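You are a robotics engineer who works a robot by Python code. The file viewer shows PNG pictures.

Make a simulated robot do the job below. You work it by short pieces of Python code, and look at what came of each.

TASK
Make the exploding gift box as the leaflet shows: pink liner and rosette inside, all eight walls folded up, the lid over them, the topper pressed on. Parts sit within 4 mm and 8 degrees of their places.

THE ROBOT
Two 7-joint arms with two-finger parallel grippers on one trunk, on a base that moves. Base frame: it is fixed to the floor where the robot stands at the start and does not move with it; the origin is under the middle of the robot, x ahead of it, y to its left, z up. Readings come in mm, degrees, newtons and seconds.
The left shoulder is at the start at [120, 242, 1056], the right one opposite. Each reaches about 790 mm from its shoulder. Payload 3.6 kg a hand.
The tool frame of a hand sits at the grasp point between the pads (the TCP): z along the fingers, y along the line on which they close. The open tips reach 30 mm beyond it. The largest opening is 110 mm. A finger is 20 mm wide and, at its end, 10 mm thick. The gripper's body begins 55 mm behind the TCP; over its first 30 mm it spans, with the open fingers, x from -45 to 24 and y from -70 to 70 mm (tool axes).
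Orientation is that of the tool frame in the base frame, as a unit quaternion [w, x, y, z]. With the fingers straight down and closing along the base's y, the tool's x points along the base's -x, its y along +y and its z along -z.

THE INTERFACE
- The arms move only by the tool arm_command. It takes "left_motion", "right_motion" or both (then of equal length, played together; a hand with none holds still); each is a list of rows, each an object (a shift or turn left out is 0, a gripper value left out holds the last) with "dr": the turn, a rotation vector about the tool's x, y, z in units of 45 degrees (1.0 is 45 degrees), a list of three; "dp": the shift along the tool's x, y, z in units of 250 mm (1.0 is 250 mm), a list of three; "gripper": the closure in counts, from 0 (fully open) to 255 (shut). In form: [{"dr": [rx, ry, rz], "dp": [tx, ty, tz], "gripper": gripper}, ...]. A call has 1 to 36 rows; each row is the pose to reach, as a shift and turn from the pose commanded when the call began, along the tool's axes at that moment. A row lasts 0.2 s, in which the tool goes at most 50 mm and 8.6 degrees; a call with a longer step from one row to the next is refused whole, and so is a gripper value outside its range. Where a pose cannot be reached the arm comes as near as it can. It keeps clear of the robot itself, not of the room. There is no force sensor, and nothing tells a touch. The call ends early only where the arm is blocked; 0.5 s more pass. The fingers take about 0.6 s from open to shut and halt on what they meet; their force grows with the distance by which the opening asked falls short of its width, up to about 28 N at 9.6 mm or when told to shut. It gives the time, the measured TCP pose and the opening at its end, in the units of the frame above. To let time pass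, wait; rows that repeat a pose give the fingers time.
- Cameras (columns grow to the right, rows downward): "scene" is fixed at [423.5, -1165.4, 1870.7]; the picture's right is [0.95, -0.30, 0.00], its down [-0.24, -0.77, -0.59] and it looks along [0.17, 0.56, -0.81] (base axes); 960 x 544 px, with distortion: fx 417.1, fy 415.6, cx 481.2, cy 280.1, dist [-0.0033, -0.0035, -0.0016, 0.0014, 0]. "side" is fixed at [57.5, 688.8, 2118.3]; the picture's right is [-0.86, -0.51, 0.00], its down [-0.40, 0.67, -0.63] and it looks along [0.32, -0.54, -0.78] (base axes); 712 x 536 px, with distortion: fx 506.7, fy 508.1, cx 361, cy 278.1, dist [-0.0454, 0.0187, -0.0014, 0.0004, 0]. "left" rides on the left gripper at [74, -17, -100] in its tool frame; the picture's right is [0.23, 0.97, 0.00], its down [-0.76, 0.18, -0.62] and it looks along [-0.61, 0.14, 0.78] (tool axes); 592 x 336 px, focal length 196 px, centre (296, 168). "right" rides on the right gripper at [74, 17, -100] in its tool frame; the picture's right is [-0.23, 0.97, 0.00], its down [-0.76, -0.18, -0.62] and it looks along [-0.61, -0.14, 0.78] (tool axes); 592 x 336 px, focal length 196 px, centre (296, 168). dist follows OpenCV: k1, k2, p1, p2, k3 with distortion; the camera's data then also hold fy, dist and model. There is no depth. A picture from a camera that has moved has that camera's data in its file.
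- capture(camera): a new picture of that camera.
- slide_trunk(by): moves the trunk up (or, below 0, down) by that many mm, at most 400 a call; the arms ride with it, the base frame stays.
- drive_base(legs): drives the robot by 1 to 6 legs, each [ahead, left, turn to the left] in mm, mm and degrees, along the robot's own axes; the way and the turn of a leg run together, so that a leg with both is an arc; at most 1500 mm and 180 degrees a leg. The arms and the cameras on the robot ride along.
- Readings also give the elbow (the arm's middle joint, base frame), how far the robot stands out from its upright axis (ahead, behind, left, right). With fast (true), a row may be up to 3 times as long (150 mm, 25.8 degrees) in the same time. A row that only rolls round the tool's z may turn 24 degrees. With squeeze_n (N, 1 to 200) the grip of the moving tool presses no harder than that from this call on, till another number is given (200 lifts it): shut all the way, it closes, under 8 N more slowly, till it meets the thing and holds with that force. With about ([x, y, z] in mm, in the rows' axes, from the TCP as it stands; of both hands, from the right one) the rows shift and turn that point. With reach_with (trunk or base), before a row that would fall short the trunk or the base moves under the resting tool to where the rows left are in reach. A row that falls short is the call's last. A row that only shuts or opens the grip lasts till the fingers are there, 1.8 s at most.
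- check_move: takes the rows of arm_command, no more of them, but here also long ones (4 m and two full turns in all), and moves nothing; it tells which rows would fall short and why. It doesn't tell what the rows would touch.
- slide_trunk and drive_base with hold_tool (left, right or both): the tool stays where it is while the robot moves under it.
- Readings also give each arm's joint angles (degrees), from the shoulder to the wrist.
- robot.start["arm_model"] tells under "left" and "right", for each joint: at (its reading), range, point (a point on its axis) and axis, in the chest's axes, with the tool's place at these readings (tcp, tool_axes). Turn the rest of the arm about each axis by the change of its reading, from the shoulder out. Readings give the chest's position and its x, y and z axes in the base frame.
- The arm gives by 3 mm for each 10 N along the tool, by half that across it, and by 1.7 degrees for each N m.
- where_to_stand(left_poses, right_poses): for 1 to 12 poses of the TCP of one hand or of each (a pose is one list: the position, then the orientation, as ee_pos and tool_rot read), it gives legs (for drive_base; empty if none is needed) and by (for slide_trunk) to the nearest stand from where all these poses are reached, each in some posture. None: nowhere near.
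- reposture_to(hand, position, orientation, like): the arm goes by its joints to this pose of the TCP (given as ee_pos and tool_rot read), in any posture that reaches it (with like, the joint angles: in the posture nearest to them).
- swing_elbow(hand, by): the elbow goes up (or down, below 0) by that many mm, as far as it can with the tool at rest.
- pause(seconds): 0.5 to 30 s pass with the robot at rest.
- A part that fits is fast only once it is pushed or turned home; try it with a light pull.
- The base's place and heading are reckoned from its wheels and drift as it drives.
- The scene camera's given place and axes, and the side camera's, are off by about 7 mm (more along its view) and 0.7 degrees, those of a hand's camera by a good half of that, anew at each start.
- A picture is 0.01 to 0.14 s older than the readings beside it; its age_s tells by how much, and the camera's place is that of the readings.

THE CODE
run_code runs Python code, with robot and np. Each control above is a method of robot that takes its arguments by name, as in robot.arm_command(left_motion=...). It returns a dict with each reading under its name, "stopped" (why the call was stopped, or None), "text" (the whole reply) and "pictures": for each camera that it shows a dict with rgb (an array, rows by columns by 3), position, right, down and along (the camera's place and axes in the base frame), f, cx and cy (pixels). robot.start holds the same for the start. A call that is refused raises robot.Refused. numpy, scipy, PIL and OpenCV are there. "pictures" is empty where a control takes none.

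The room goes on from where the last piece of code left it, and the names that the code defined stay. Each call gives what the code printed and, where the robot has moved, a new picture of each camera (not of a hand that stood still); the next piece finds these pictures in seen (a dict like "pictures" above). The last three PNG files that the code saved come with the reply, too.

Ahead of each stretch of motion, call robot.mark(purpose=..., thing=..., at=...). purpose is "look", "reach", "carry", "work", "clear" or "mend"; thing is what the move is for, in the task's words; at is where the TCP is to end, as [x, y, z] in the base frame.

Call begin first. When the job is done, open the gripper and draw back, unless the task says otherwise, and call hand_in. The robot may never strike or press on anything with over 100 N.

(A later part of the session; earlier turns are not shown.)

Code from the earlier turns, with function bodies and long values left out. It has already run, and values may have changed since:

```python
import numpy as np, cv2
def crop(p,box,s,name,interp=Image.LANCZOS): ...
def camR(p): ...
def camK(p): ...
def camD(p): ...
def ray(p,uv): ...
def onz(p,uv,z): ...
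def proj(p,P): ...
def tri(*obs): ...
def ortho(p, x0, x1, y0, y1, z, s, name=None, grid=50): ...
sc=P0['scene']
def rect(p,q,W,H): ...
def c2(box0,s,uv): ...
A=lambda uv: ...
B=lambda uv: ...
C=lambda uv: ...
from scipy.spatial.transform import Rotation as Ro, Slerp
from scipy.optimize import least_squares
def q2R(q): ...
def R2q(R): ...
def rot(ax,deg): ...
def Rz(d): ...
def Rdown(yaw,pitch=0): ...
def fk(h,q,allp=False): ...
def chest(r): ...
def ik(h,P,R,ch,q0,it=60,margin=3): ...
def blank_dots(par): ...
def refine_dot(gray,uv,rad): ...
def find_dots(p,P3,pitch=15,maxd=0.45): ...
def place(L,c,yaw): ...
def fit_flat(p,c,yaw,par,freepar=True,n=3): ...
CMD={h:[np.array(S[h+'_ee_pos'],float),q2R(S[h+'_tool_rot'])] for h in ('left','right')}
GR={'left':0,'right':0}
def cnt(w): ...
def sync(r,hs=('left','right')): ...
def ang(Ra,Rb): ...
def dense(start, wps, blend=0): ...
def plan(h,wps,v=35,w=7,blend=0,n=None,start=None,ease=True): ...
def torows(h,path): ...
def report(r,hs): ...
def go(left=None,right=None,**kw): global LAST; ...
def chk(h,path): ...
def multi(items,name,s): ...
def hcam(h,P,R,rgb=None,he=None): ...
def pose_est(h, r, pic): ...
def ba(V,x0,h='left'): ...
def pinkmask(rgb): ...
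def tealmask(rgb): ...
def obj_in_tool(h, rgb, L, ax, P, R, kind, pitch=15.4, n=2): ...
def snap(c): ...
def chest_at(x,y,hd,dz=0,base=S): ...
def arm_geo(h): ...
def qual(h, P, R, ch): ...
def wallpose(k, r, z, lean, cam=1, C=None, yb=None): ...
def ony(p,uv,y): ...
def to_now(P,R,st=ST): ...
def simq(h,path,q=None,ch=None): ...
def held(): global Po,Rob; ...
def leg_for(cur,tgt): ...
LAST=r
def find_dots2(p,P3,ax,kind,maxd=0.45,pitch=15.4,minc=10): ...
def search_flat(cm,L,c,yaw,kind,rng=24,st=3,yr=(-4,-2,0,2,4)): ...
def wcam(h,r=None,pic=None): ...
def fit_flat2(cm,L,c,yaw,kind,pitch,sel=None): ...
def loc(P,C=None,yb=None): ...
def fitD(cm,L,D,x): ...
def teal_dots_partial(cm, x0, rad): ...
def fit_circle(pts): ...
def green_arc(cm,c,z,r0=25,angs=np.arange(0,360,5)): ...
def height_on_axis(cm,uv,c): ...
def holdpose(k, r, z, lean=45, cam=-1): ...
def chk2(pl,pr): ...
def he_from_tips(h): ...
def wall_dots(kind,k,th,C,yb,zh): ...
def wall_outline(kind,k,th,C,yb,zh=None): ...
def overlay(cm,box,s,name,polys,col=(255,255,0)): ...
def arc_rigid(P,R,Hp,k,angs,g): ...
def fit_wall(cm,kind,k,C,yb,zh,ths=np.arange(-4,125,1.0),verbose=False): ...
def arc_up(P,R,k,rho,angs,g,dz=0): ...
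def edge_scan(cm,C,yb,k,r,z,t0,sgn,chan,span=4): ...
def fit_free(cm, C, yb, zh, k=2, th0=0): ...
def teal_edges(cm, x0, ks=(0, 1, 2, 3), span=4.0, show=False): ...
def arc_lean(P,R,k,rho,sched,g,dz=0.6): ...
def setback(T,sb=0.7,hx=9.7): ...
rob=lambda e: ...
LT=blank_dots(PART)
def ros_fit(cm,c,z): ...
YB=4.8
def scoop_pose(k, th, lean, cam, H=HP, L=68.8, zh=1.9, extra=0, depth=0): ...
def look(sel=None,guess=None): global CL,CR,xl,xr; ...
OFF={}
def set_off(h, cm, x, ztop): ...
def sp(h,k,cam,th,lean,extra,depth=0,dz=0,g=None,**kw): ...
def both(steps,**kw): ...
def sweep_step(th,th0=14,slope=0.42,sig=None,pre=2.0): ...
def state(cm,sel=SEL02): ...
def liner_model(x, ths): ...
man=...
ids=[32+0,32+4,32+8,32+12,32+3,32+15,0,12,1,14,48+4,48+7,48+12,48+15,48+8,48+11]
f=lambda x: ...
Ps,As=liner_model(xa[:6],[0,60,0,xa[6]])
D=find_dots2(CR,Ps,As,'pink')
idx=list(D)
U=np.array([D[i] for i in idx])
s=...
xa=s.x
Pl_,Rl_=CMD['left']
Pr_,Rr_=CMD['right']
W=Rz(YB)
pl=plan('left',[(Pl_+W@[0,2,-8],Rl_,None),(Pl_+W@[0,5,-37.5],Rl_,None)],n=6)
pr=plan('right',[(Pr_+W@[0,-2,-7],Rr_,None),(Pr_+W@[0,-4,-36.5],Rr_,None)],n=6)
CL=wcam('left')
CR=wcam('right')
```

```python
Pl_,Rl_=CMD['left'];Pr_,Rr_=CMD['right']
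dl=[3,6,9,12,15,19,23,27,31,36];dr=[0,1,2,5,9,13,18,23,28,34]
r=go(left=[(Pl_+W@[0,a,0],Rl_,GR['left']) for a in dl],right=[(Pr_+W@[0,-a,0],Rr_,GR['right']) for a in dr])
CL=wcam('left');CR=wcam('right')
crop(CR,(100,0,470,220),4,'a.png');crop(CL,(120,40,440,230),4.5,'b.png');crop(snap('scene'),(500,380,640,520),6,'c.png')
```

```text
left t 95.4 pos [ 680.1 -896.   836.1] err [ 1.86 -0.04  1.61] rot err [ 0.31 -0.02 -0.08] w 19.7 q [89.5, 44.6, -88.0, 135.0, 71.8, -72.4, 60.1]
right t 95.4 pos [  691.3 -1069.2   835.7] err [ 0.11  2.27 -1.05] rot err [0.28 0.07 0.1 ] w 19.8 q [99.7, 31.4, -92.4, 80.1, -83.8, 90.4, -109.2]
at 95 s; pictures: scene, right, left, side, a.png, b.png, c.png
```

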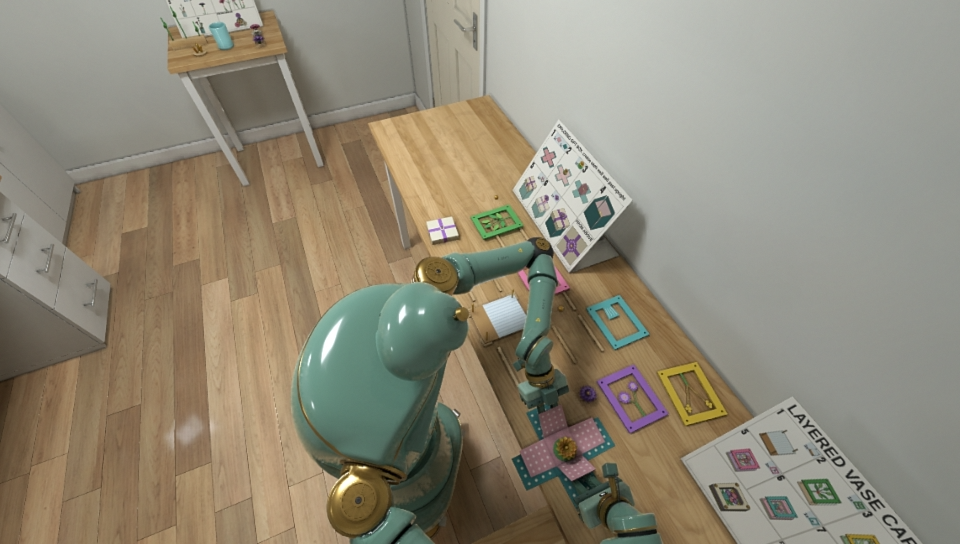

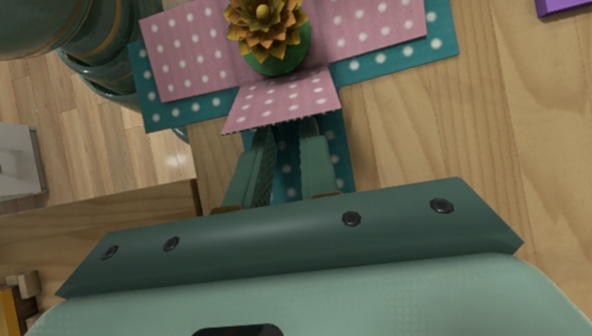

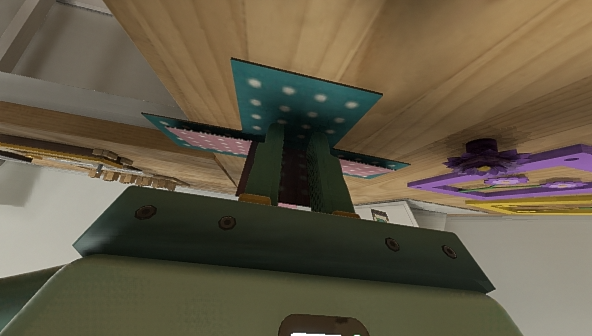

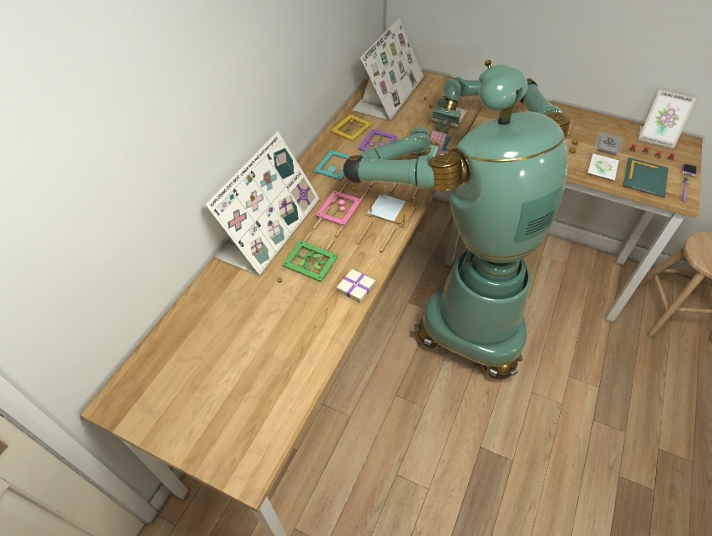

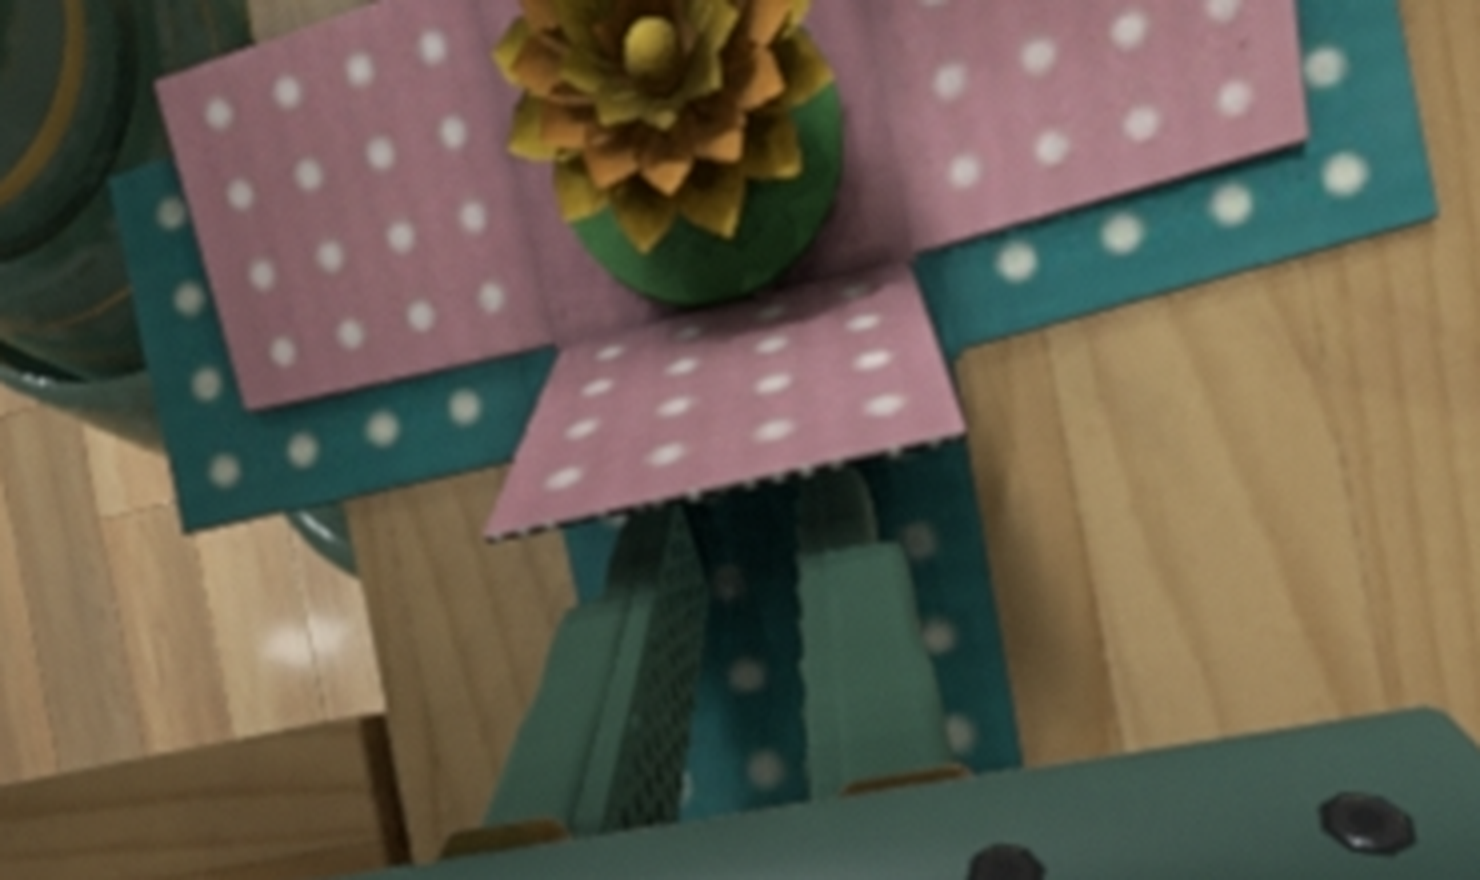

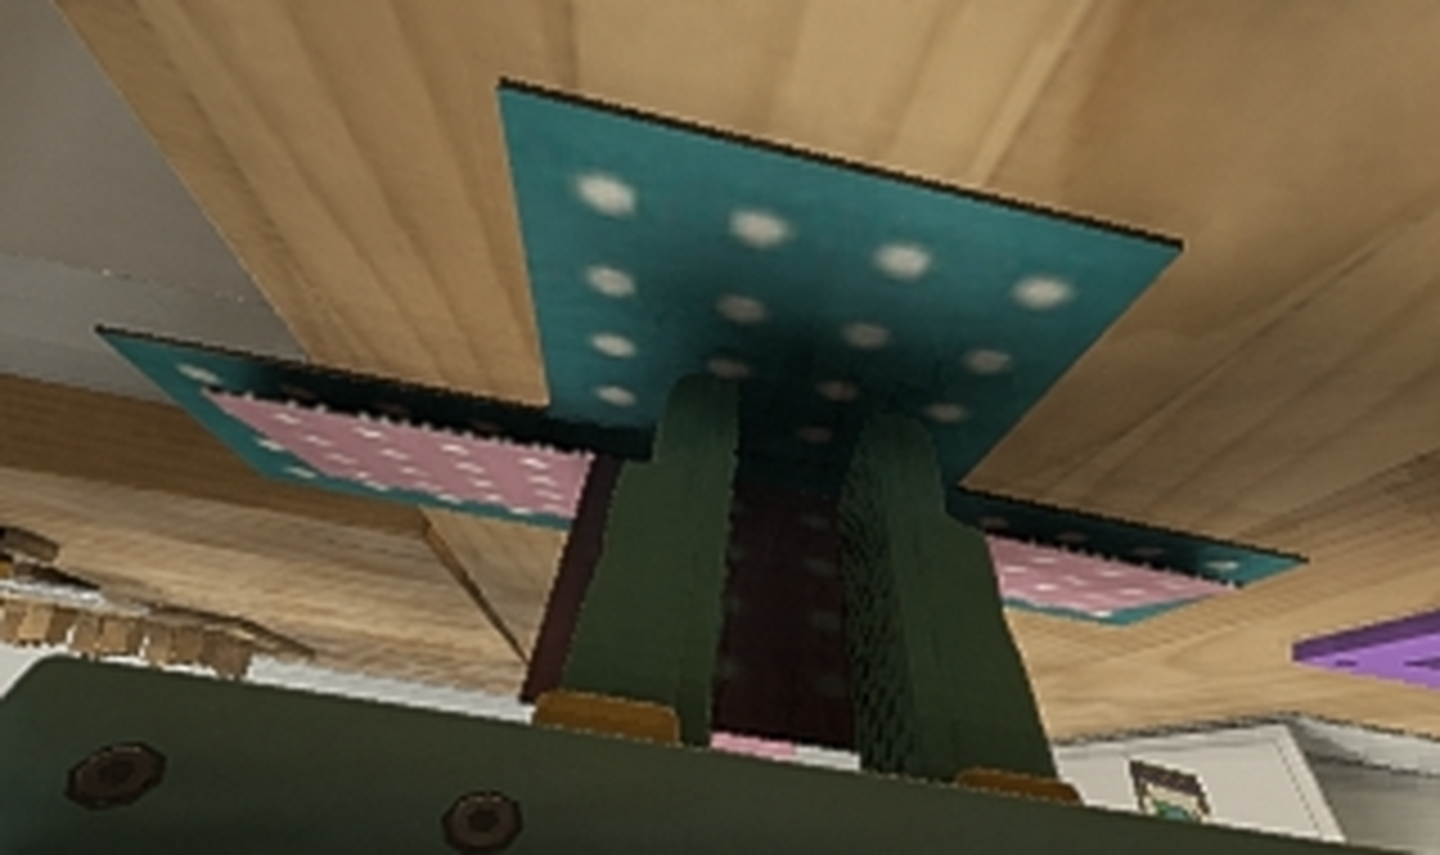

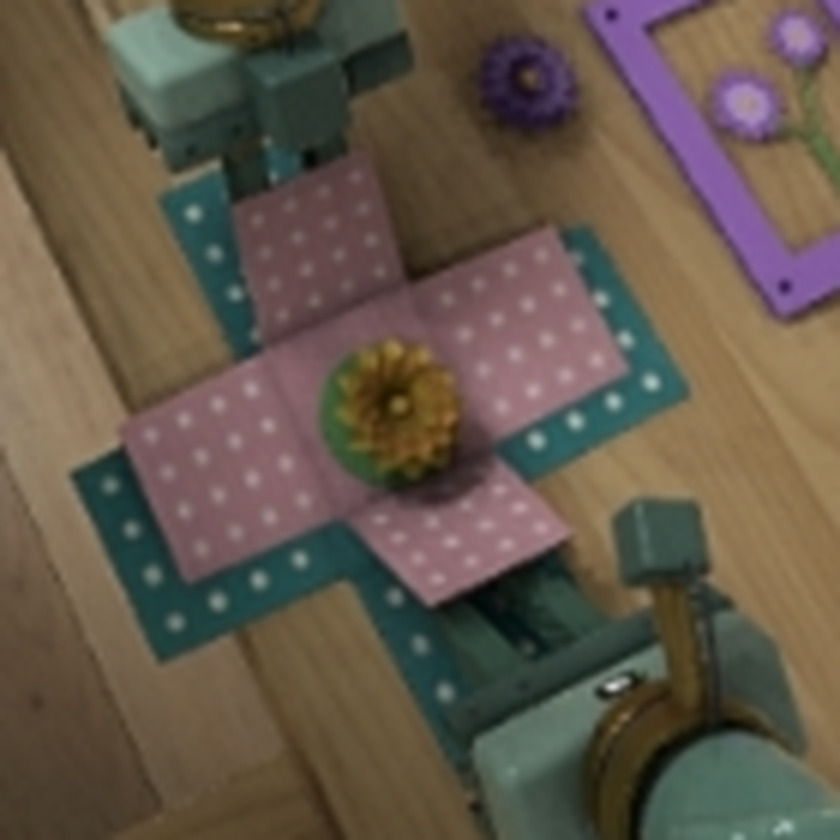

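```python
def refit_liner(cams,x0,ths0,freeth=(1,3),n=3,maxd=0.45):
    x=np.array(x0,float);ths=np.array(ths0,float);fr=list(freeth)
    for _ in range(n):
        Ps,As=liner_model(x,ths);obs=[(cm,find_dots2(cm,Ps,As,'pink',maxd=maxd)) for cm in cams];obs=[(cm,D) for cm,D in obs if D]
        def f(y):
            t=ths.copy();t[fr]=y[6:];Pm=liner_model(y[:6],t)[0]
            return np.r_[np.concatenate([(proj(cm,Pm[list(D)])-np.array(list(D.values()))).ravel() for cm,D in obs]),0.003*(y[6:]-ths[fr])]
        s=least_squares(f,np.r_[x,ths[fr]],loss='cauchy',f_scale=.3);x=s.x[:6];ths[fr]=s.x[6:]
    cnts=[sum(1 for cm,D in obs for i in D if i//16==k) for k in range(4)]
    print('liner',x,'walls',ths,'n',cnts,'res',round(float(np.median(abs(s.fun))),2));return x,ths
man=[(32+1,(433,46)),(32+13,(218,114)),(32+3,(491,297)),(32+15,(283,352)),(0,(963,172)),(12,(1235,98)),(48+4,(597,387)),(48+7,(862,321)),(48+12,(565,478)),(48+15,(885,405))]
ids=[32+0,32+12,32+3,32+15,0,12,48+4,48+7,48+12,48+15];U=np.array([c2((100,0),4,u) for i,u in man])
s=least_squares(lambda x:(proj(CR,liner_model(x[:6],[0,60,0,x[6]])[0][ids])-U).ravel(),[685,-970,808,0,0,5,50],loss='soft_l1');print(s.x,np.abs(s.fun).round(1))
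xa,tha=refit_liner([CR],s.x[:6],[0,45,0,s.x[6]],freeth=(3,));print(loc(xa[:3]))
scn=snap('scene')
# scene camera moved into the drifted base frame, by the blank's known pose
def reframe(p,c_from,y_from,c_to,y_to):
    Q=Rz(y_to-y_from);q=dict(p);q['position']=Q@(p['position']-np.array(c_from))+np.array(c_to)
    for k in ('right','down','along'): q[k]=Q@p[k]
    return q
ts=fit_flat2(sc,LT,[693.9,-981.1,800],6,'teal',18.6);print(ts)
tn=teal_edges(scn,[692.5,-981,ts[0][2],6.6],span=6);tn2=fit_flat2(scn,LT,np.r_[692.5,-981,ts[0][2]],6.6,'teal',18.6);print(tn,tn2)
for th in (30,35,40,45,50): print(th,[np.round(loc(p),1) for p in wall_outline('pink',1,th,[0,0],0,-.6)[1:2]@(Ro.from_rotvec(np.radians([xa[3],xa[4],0])).as_matrix()@Rz(xa[5])).T+xa[:3]])
print([loc(CL['tcp']+CL['R']@[-9.7,0,z]) for z in (30,-30)])
```

```text
[ 686.19 -971.83  806.79    6.97    0.5     4.94   54.27] [0.3 0.  0.2 0.1 0.1 0.  0.2 0.1 0.3 0.3 0.4 0.2 0.3 0.2 0.3 0.1 0.3 0.2 0.2 0. ]
liner [ 686.16 -971.78  806.75    6.96    0.57    4.95] walls [ 0.   45.    0.   54.26] n [5, 0, 15, 13] res 0.12
[ 3.19 12.2   6.75]
(array([ 693.74, -981.24,  800.52,    6.01]), 64, 0.051)
(array([ 692.23, -981.96,  800.52,    6.93]), 38, np.float64(0.0), 0.1) (array([ 690.81, -982.87,  801.03,    6.85]), 12, 0.054)
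30 [array([ 34.7, 102. ,  52. ])]
35 [array([34.7, 98.1, 56.7])]
40 [array([34.7, 93.9, 61. ])]
45 [array([34.8, 89.3, 64.9])]
50 [array([34.8, 84.4, 68.4])]
[array([ 2.75, 62.12, 17.66]), array([ 2.72, 98.33, 65.5 ])]
at 95 s; pictures: none, as the robot has not moved
```

```python
C0=np.array([684.6,-984.7,800.]);YB=5.4
def teal_fit(cm,sel=None):
    try: return fit_flat2(cm,LT,np.r_[C0[:2],801.25],YB,'teal',18.6,sel=sel)
    except Exception as e: return None
tl_=teal_fit(CL);tr_=teal_fit(CR);print(tl_,tr_)
set_off('left',CL,tl_[0],1.25);set_off('right',CR,tr_[0],1.25)
def edge_pose(h,k,cam,re,ze,lean,g=None,t=0):
    a=np.radians(lean);P,R=wallpose(k,re+9.7*np.cos(a),ze-9.7*np.sin(a),-lean,cam);return (P+OFF[h]+Rz(YB+90*k)@[0,t,0],R,GR[h] if g is None else g)
pl=[];pr=[]
for s_ in np.linspace(0,1,8)[1:]:
    a=37.4*(1-s_);ze=18+20*s_;pl.append(edge_pose('left',1,1,(87+9*np.sin(np.pi*s_*0.75)**0.7*1.0)-(50-ze)*np.tan(np.radians(a)),ze,a))
    ze=18.5+32*s_;pr.append(edge_pose('right',3,-1,(88-12*s_)-(56-ze)*np.tan(np.radians(a)),ze,a))
pl+=[edge_pose('left',1,1,r_,38,0) for r_ in (91,88.5)];pr+=[pr[-1]]*2
print([loc(p[0]+p[1]@[-9.7,0,30]).round(1).tolist() for p in pl])
def lean_of(th): return float(np.interp(th,[50,70,80,90,105,115],[0,6,10,24,39,44]))
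def push_step(th,sig=None):
    a=lean_of(th);s=np.interp(th,[25,45,60,75,90,110],[0,4,7,9,12,15]) if sig is None else sig
    return (th,a,0,s) if th+a<90 else (th,a,s,0)
tp=both([push_step(t) for t in (56,65,72,80,85,90,96,103,108)])
print(chk2(pl+tp['left'],pr+tp['right']))
r=go(left=pl,right=pr)
CL=wcam('left');CR=wcam('right');crop(CR,(100,0,470,220),4,'a.png');crop(CL,(120,0,440,230),4,'b.png');crop(snap('scene'),(500,380,640,520),6,'c.png')
```

```text
(array([ 684.28, -984.38,  801.77,    5.43]), 10, 0.076) (array([ 684.81, -984.46,  801.01,    5.83]), 8, 0.083)
left off [-1.51  0.57 -0.63]
right off [ 0.05 -0.89  0.41]
[[-1.4, 73.6, 20.2], [-1.4, 80.9, 23.1], [-1.4, 86.6, 25.9], [-1.4, 90.6, 28.8], [-1.4, 93.3, 31.7], [-1.4, 94.7, 34.5], [-1.4, 94.8, 37.4], [-1.4, 91.7, 37.4], [-1.4, 89.2, 37.4]]
every row is in reach
left t 97.6 pos [ 675.4 -885.8  867.1] err [ 1.55  0.57 -0.27] rot err [ 0.08 -0.08 -0.05] w 19.7 q [113.8, 25.7, -97.7, 117.1, 124.7, -99.9, 66.5]
right t 97.6 pos [  694.7 -1070.    881.3] err [1.98 0.91 0.39] rot err [ 0.01 -0.16 -0.29] w 19.8 q [119.2, 23.3, -104.7, 93.9, -107.6, 95.7, -85.7]
at 98 s; pictures: scene, right, left, side, a.png, b.png, c.png
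```

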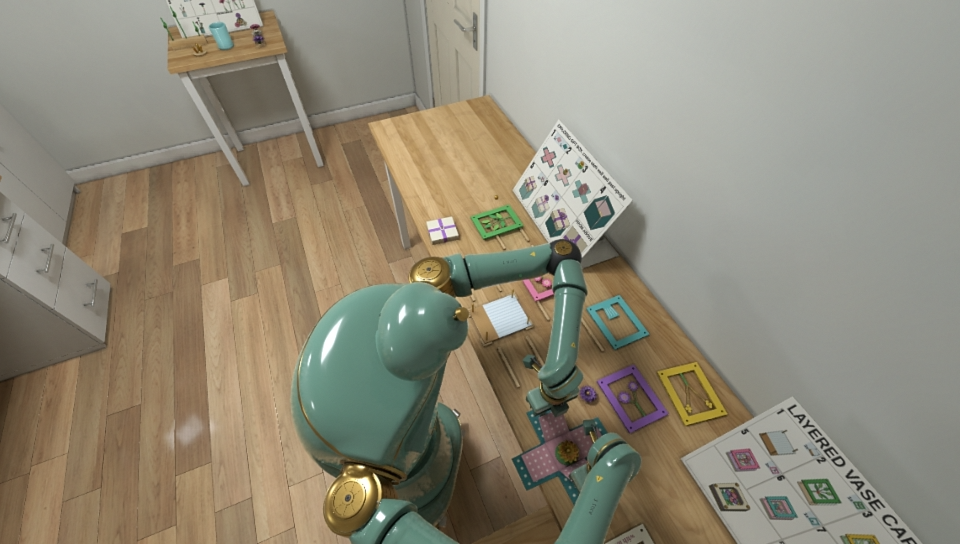

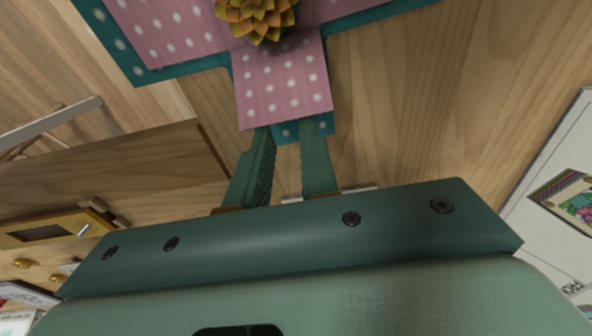

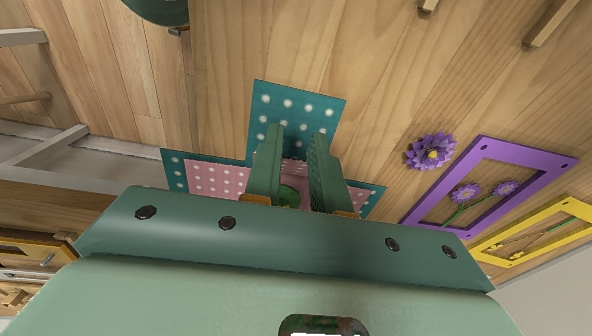

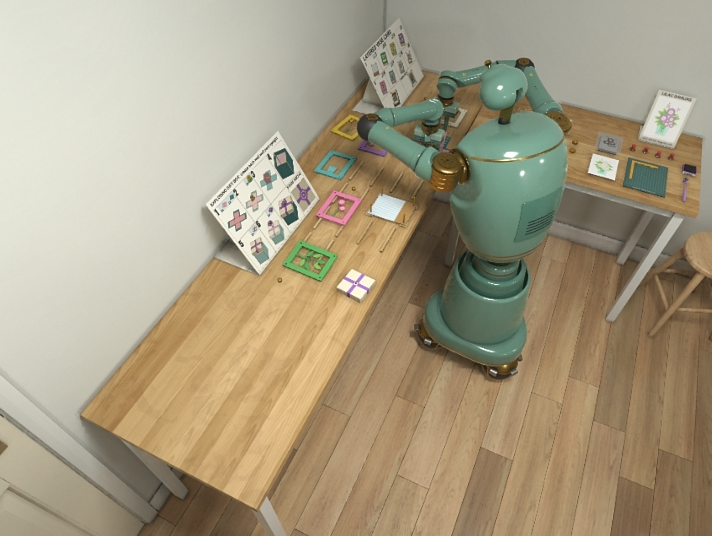

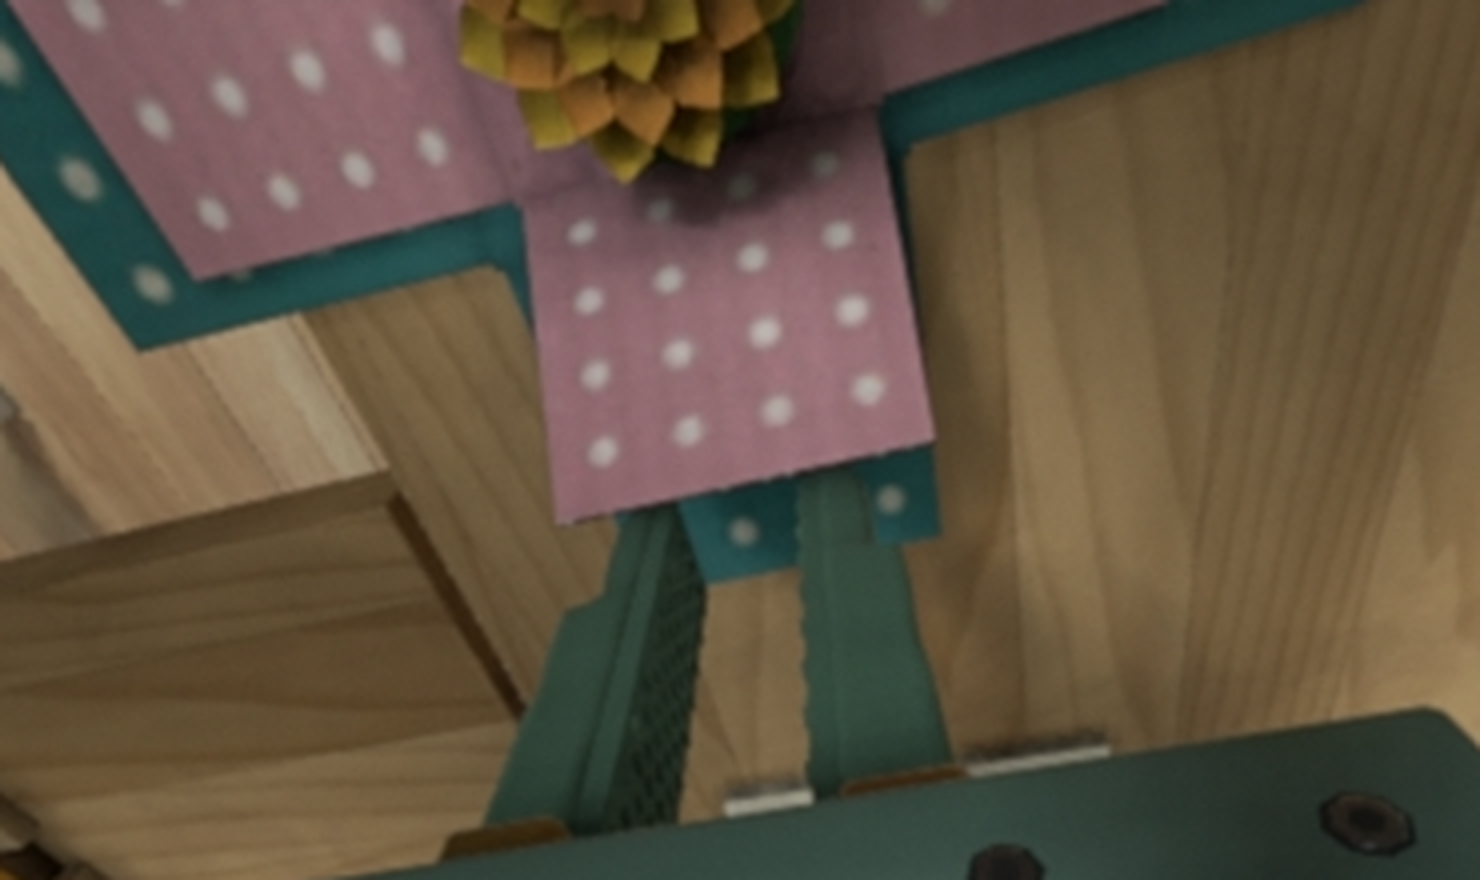

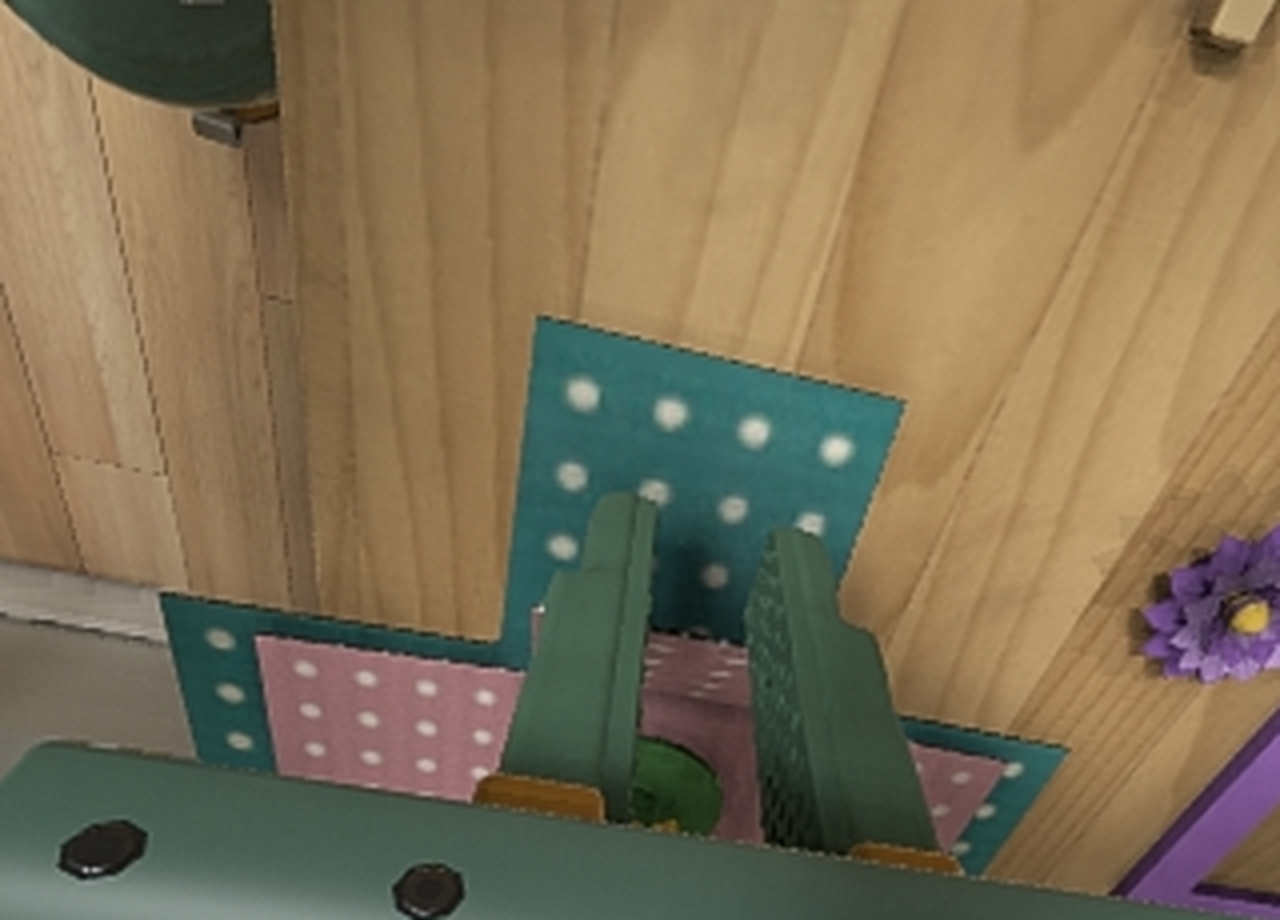

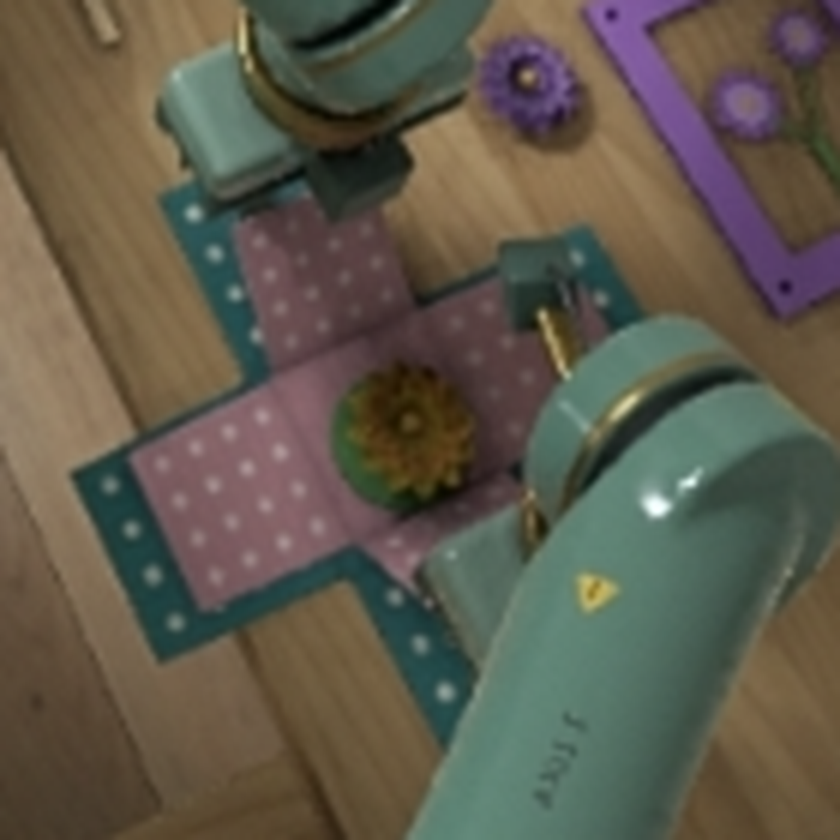

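```python
import inspect
CL=wcam('left'); CR=wcam('right')
from PIL import Image
im=np.vstack([CL['rgb'],CR['rgb']])
Image.fromarray(im).resize((592*2,336*4),Image.LANCZOS).save('both.png')
```

```text
at 98 s; pictures: both.png
```

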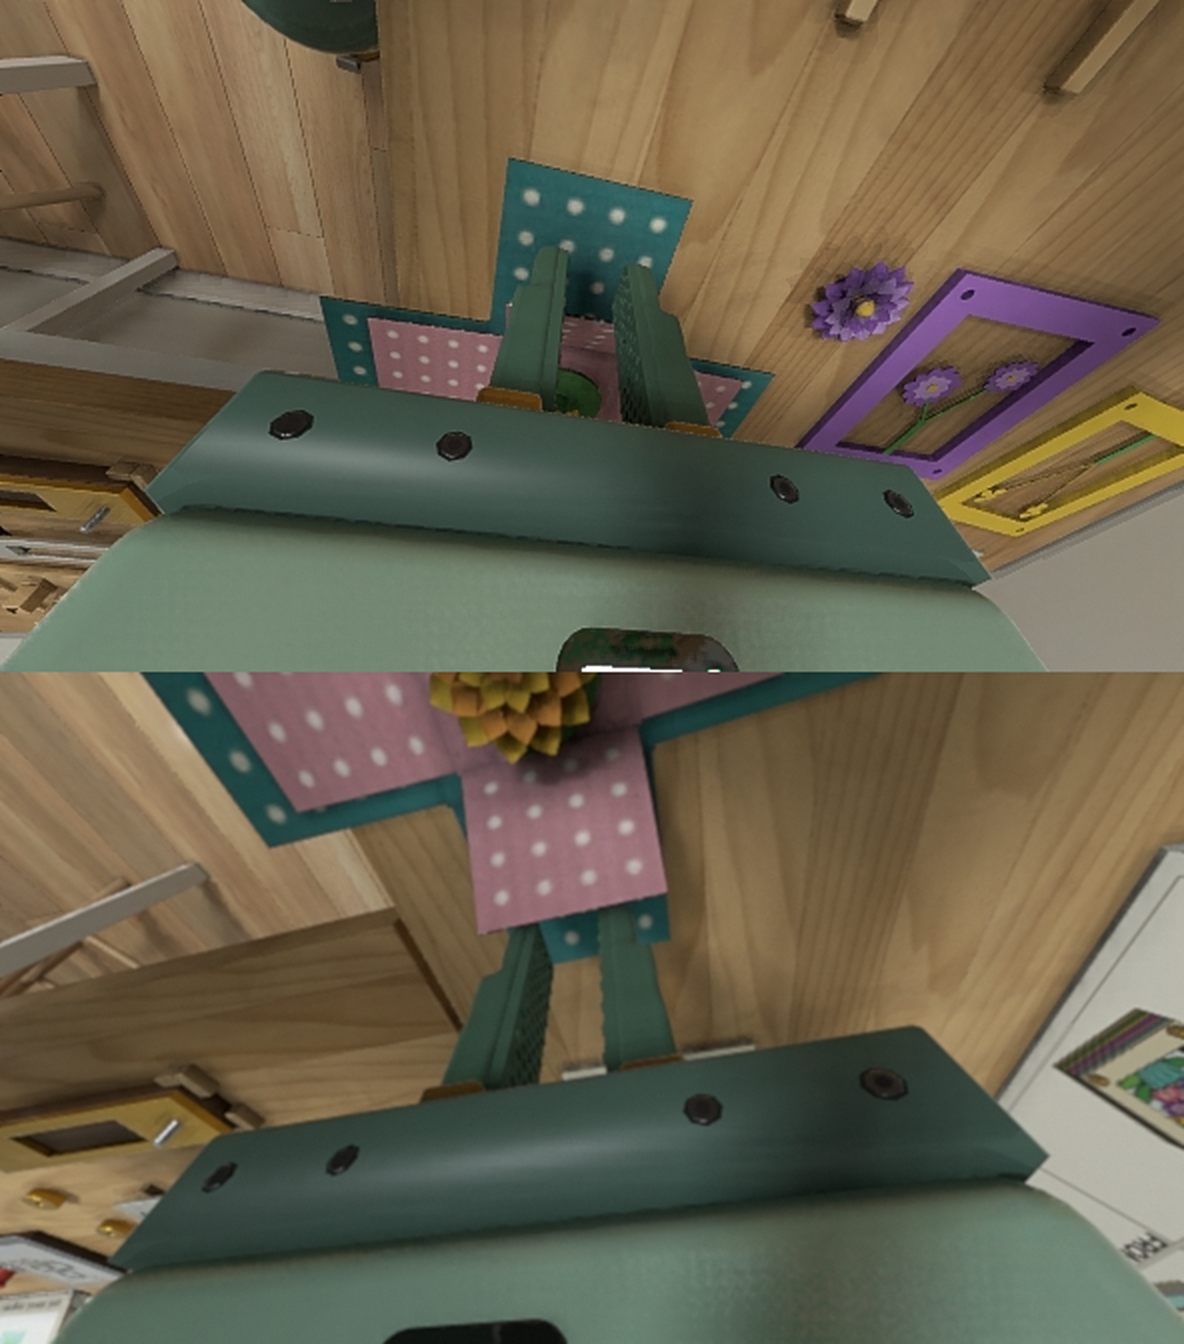

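```python
x0=np.array([686.8,-984.5,802.5,0,0,4.9])
try:
    xr,thr=refit_liner([CR],x0,[0,40,0,54],freeth=(3,))
    print(loc(xr[:3]))
except Exception as e: print(e)
try:
    xl,thl=refit_liner([CL],x0,[0,40,0,54],freeth=(1,))
    print(loc(xl[:3]))
except Exception as e: print(e)
print('teal L',teal_fit(CL)); print('teal R',teal_fit(CR))
for cm in (CL,CR):
    print(loc(cm['tcp']+30*cm['R'][:,2]))
print(ros_fit(CL,[685.5,-992],804))
crop(CL,(220,110,370,220),7,'a.png');crop(CR,(200,0,360,150),7,'b.png')
```

```text
liner [ 687.52 -982.42  803.75    2.56    0.5     5.39] walls [ 0.   40.    0.   55.04] n [0, 0, 7, 13] res 0.08
[3.13 2.   3.75]
liner [ 687.14 -982.3   803.69    1.93    0.23    5.14] walls [ 0.   38.73  0.   54.  ] n [1, 2, 11, 0] res 0.06
[2.76 2.15 3.69]
teal L (array([ 684.2 , -984.97,  800.75,    5.57]), 10, 0.045)
teal R (array([ 684.85, -985.07,  801.45,    5.73]), 3, 0.099)
[-0.42 98.47 37.76]
[  1.54 -86.48  51.26]
(array([ 687.75, -991.01]), 27)
at 98 s; pictures: a.png, b.png
```

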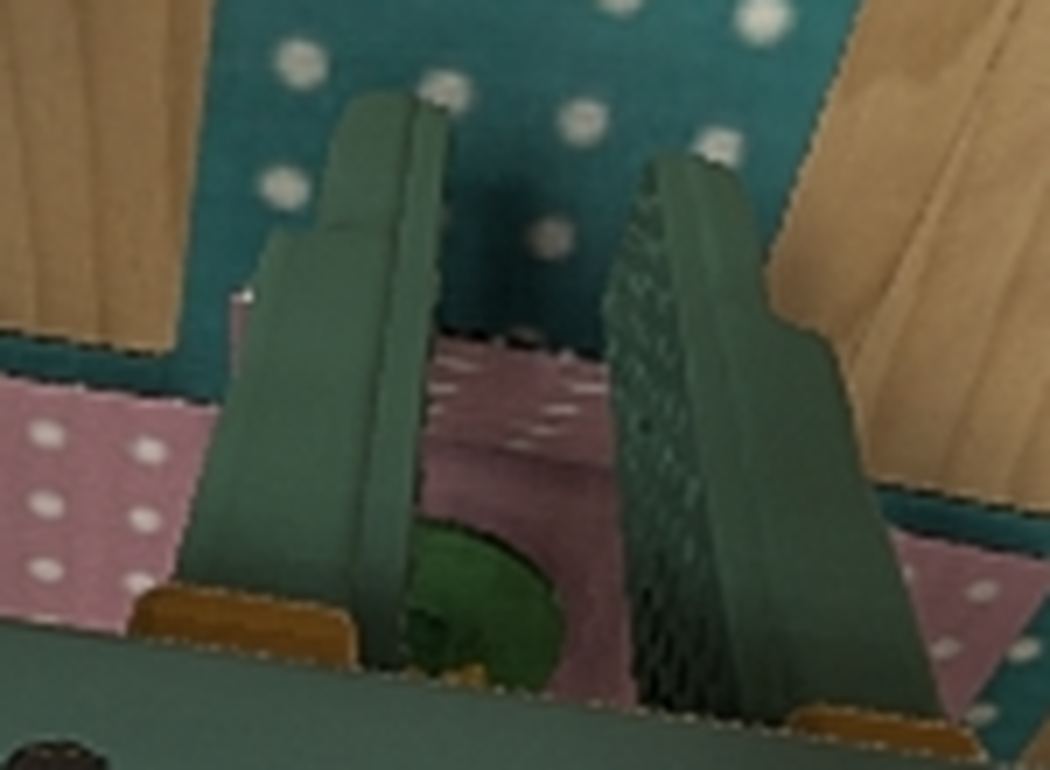

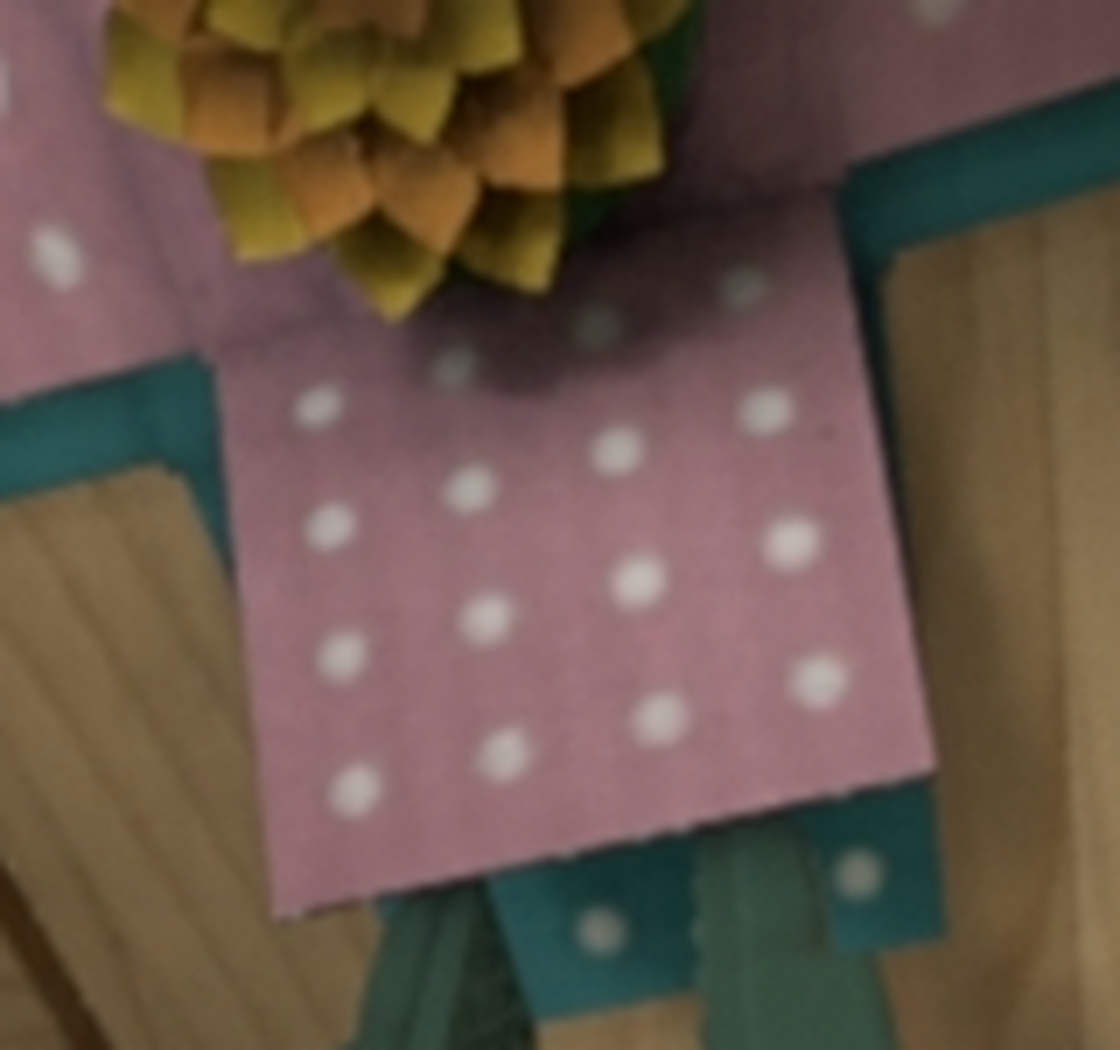

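```python
pl=[sp('left',1,1,*s) for s in [(41,0,0,11.5),(47,0,0,12),(54,1,0,12),(61,3,0,12),(67,5,0,12),(70,6,0,12)]]
pr=[sp('right',3,-1,*s) for s in [(56,0,0,7),(62,0,0,7.5),(67,0,0,8),(69,0,0,9),(70,1,0,10),(70,3,0,11)]]
print(chk2(pl,pr))
robot.mark(purpose='work',thing='pink liner walls',at=[float(v) for v in pl[-1][0]])
r=go(left=pl,right=pr)
CL=wcam('left'); CR=wcam('right')
for cm in (CL,CR): print(loc(cm['tcp']+30*cm['R'][:,2]))
x0=np.array([687.3,-984.3,802.5,0,0,5.2])
try:
    xr,thr=refit_liner([CR],x0,[0,70,0,70],freeth=(3,));print(loc(xr[:3]))
except Exception as e: print(e)
try:
    xl,thl=refit_liner([CL],x0,[0,70,0,70],freeth=(1,));print(loc(xl[:3]))
except Exception as e: print(e)
im=np.vstack([CL['rgb'],CR['rgb']])
Image.fromarray(im).resize((592*2,336*4),Image.LANCZOS).save('both.png')
```

```text
every row is in reach
left t 99.2 pos [ 677.4 -913.3  884.2] err [0.92 0.92 1.6 ] rot err [ 0.08  0.04 -0.13] w 19.7 q [113.3, 24.7, -94.5, 115.3, 121.1, -97.2, 65.2]
right t 99.2 pos [  690.9 -1054.1   885.5] err [-0.28  0.56  0.28] rot err [ 0.18 -0.37 -0.22] w 19.8 q [118.3, 23.4, -102.6, 94.6, -105.8, 95.1, -84.7]
[-0.92 67.96 54.36]
[  0.33 -68.49  55.38]
liner [ 687.34 -987.83  803.42    0.33    0.11    5.33] walls [ 0.   70.    0.   72.96] n [5, 0, 13, 14] res 0.11
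[ 2.43 -3.37  3.42]
liner [ 687.19 -987.33  803.8     0.55    0.29    4.87] walls [ 0.   77.58  0.   70.  ] n [5, 1, 16, 1] res 0.06
[ 2.33 -2.87  3.8 ]
at 99 s; pictures: scene, right, left, side, both.png
```

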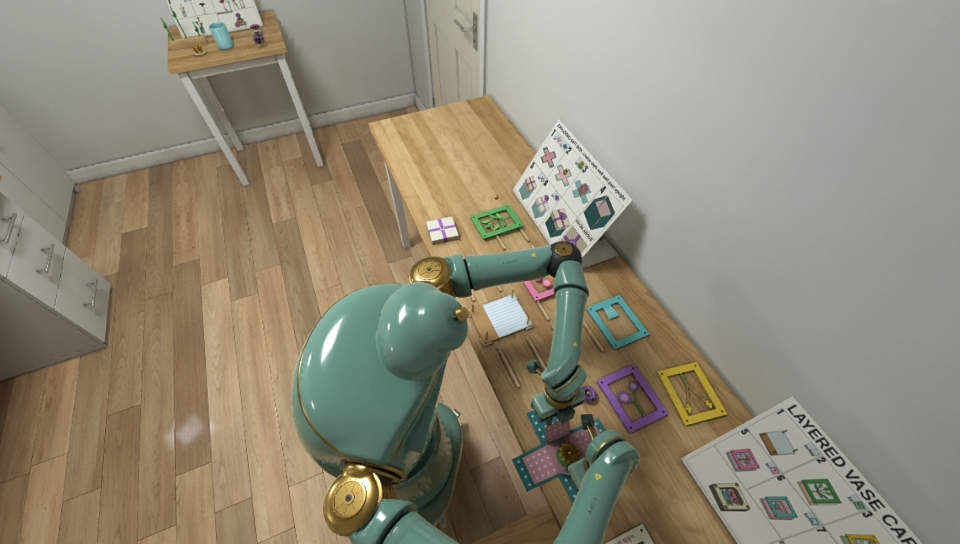

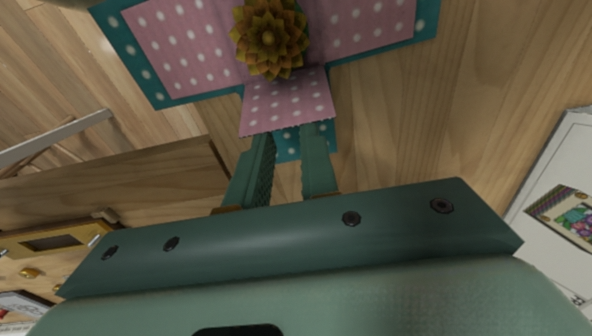

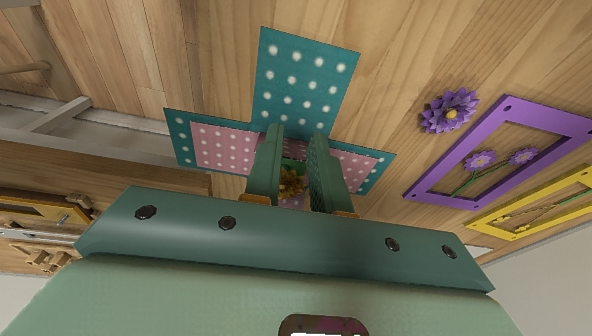

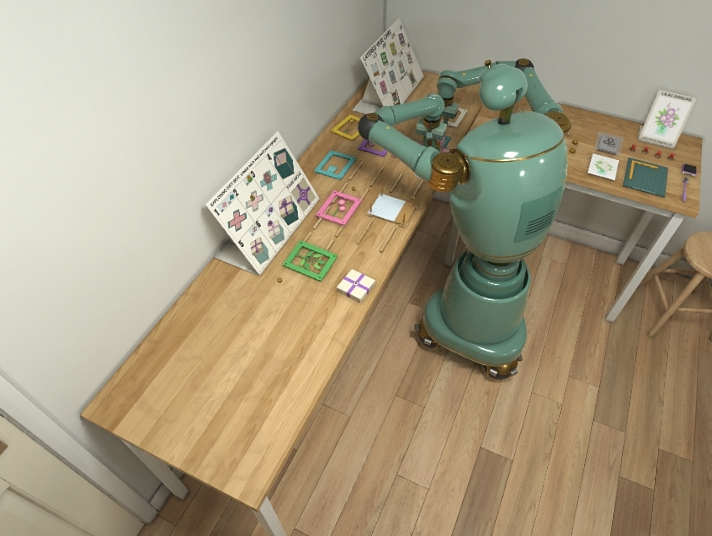

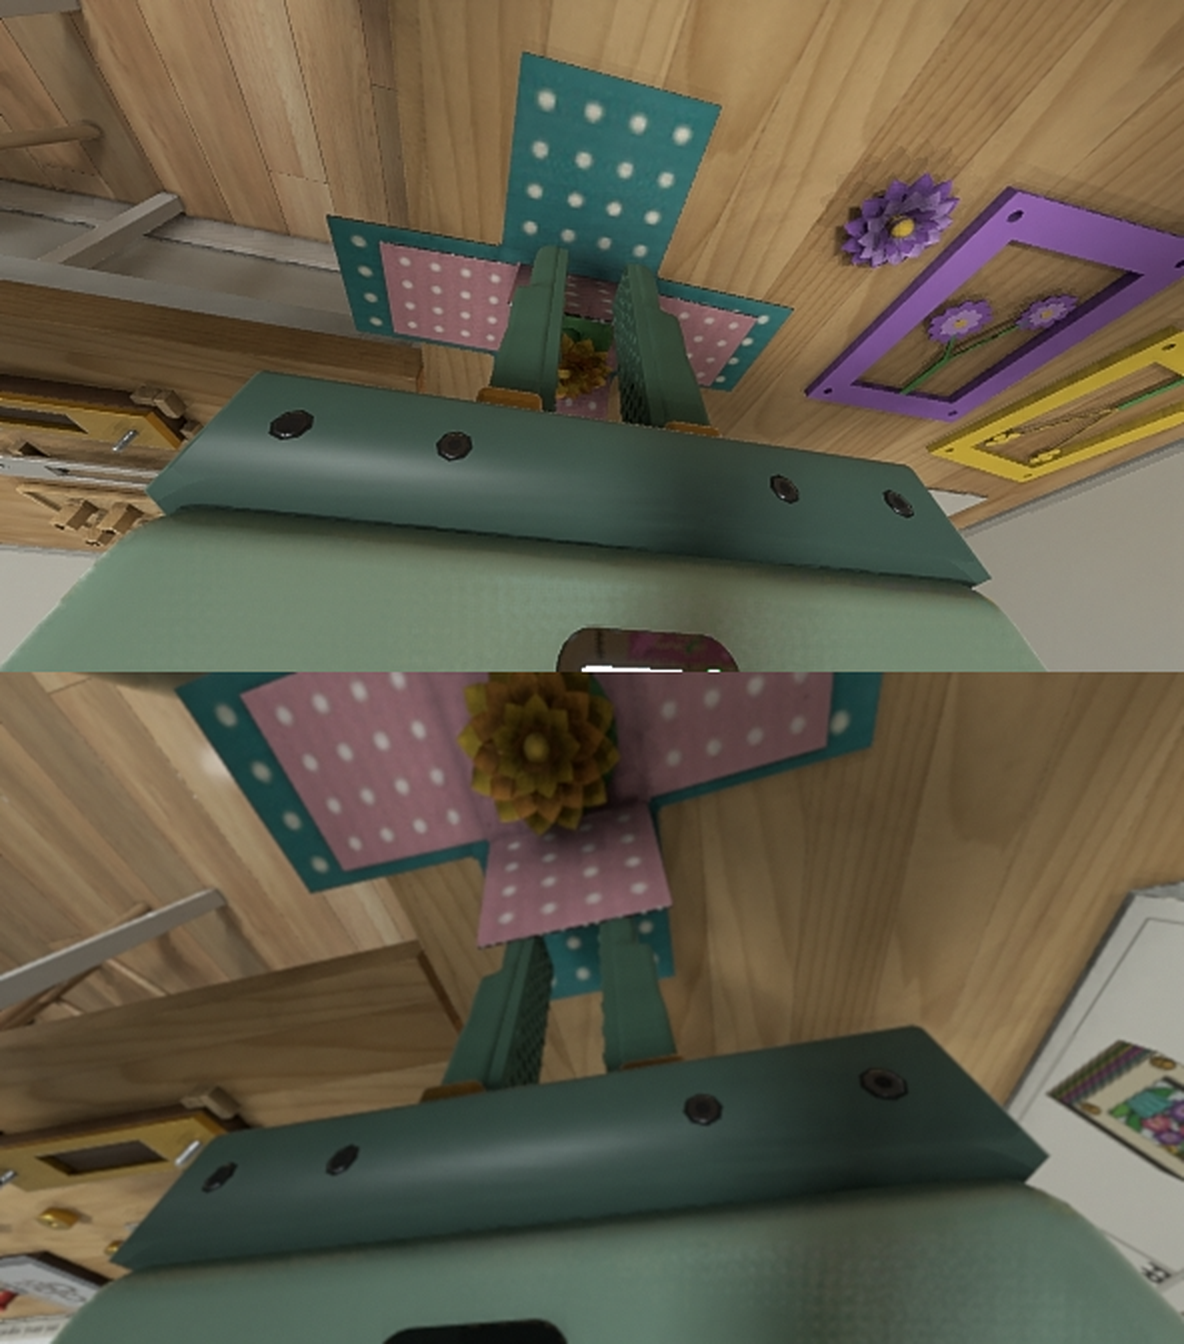

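```python
st=[push_step(t,12) for t in (75,80,83,86,89,92)]
print(st)
pp=both(st)
print(chk2(pp['left'],pp['right']))
robot.mark(purpose='work',thing='pink liner walls',at=[float(v) for v in pp['left'][-1][0]])
r=go(**pp)
def meas(x0,ths,fl=(1,),fr=(3,)):
    global CL,CR
    CL=wcam('left'); CR=wcam('right')
    for cm in (CL,CR): print('tip',loc(cm['tcp']+30*cm['R'][:,2]))
    for cm,f in ((CL,fl),(CR,fr)):
        try:
            x,t=refit_liner([cm],x0,ths,freeth=f);print(loc(x[:3]))
        except Exception as e: print(e)
    Image.fromarray(np.vstack([CL['rgb'],CR['rgb']])).resize((592*2,336*4),Image.LANCZOS).save('both.png')
meas([687.3,-986,802.5,0,0,5.2],[0,92,0,92])
```

```text
[(75, 8.0, 0, 12), (80, 10.0, 12, 0), (83, 14.2, 12, 0), (86, 18.4, 12, 0), (89, 22.6, 12, 0), (92, 26.0, 12, 0)]
every row is in reach
left t 100.9 pos [ 678.2 -929.7  880.4] err [ 0.29 -0.41 -0.36] rot err [-0.01  0.12  0.14] w 19.7 q [103.6, 32.9, -88.2, 125.4, 96.3, -84.2, 64.5]
right t 100.9 pos [  691.6 -1039.5   881.5] err [ 1.77  0.94 -0.31] rot err [-0.14 -0.12  0.15] w 19.8 q [108.4, 28.5, -93.7, 89.0, -91.5, 91.8, -95.4]
tip [-1.02 42.28 54.02]
tip [  1.34 -43.01  55.37]
liner [ 687.14 -990.13  805.13    3.45    0.32    5.35] walls [ 0.   77.36  0.   92.  ] n [14, 6, 16, 2] res 0.1
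[ 2.02 -5.65  5.13]
liner [ 687.27 -989.2   805.36    3.52    0.12    5.6 ] walls [ 0. 92.  0. 92.] n [16, 10, 16, 0] res 0.07
[ 2.23 -4.73  5.36]
at 101 s; pictures: scene, right, left, side, both.png
```

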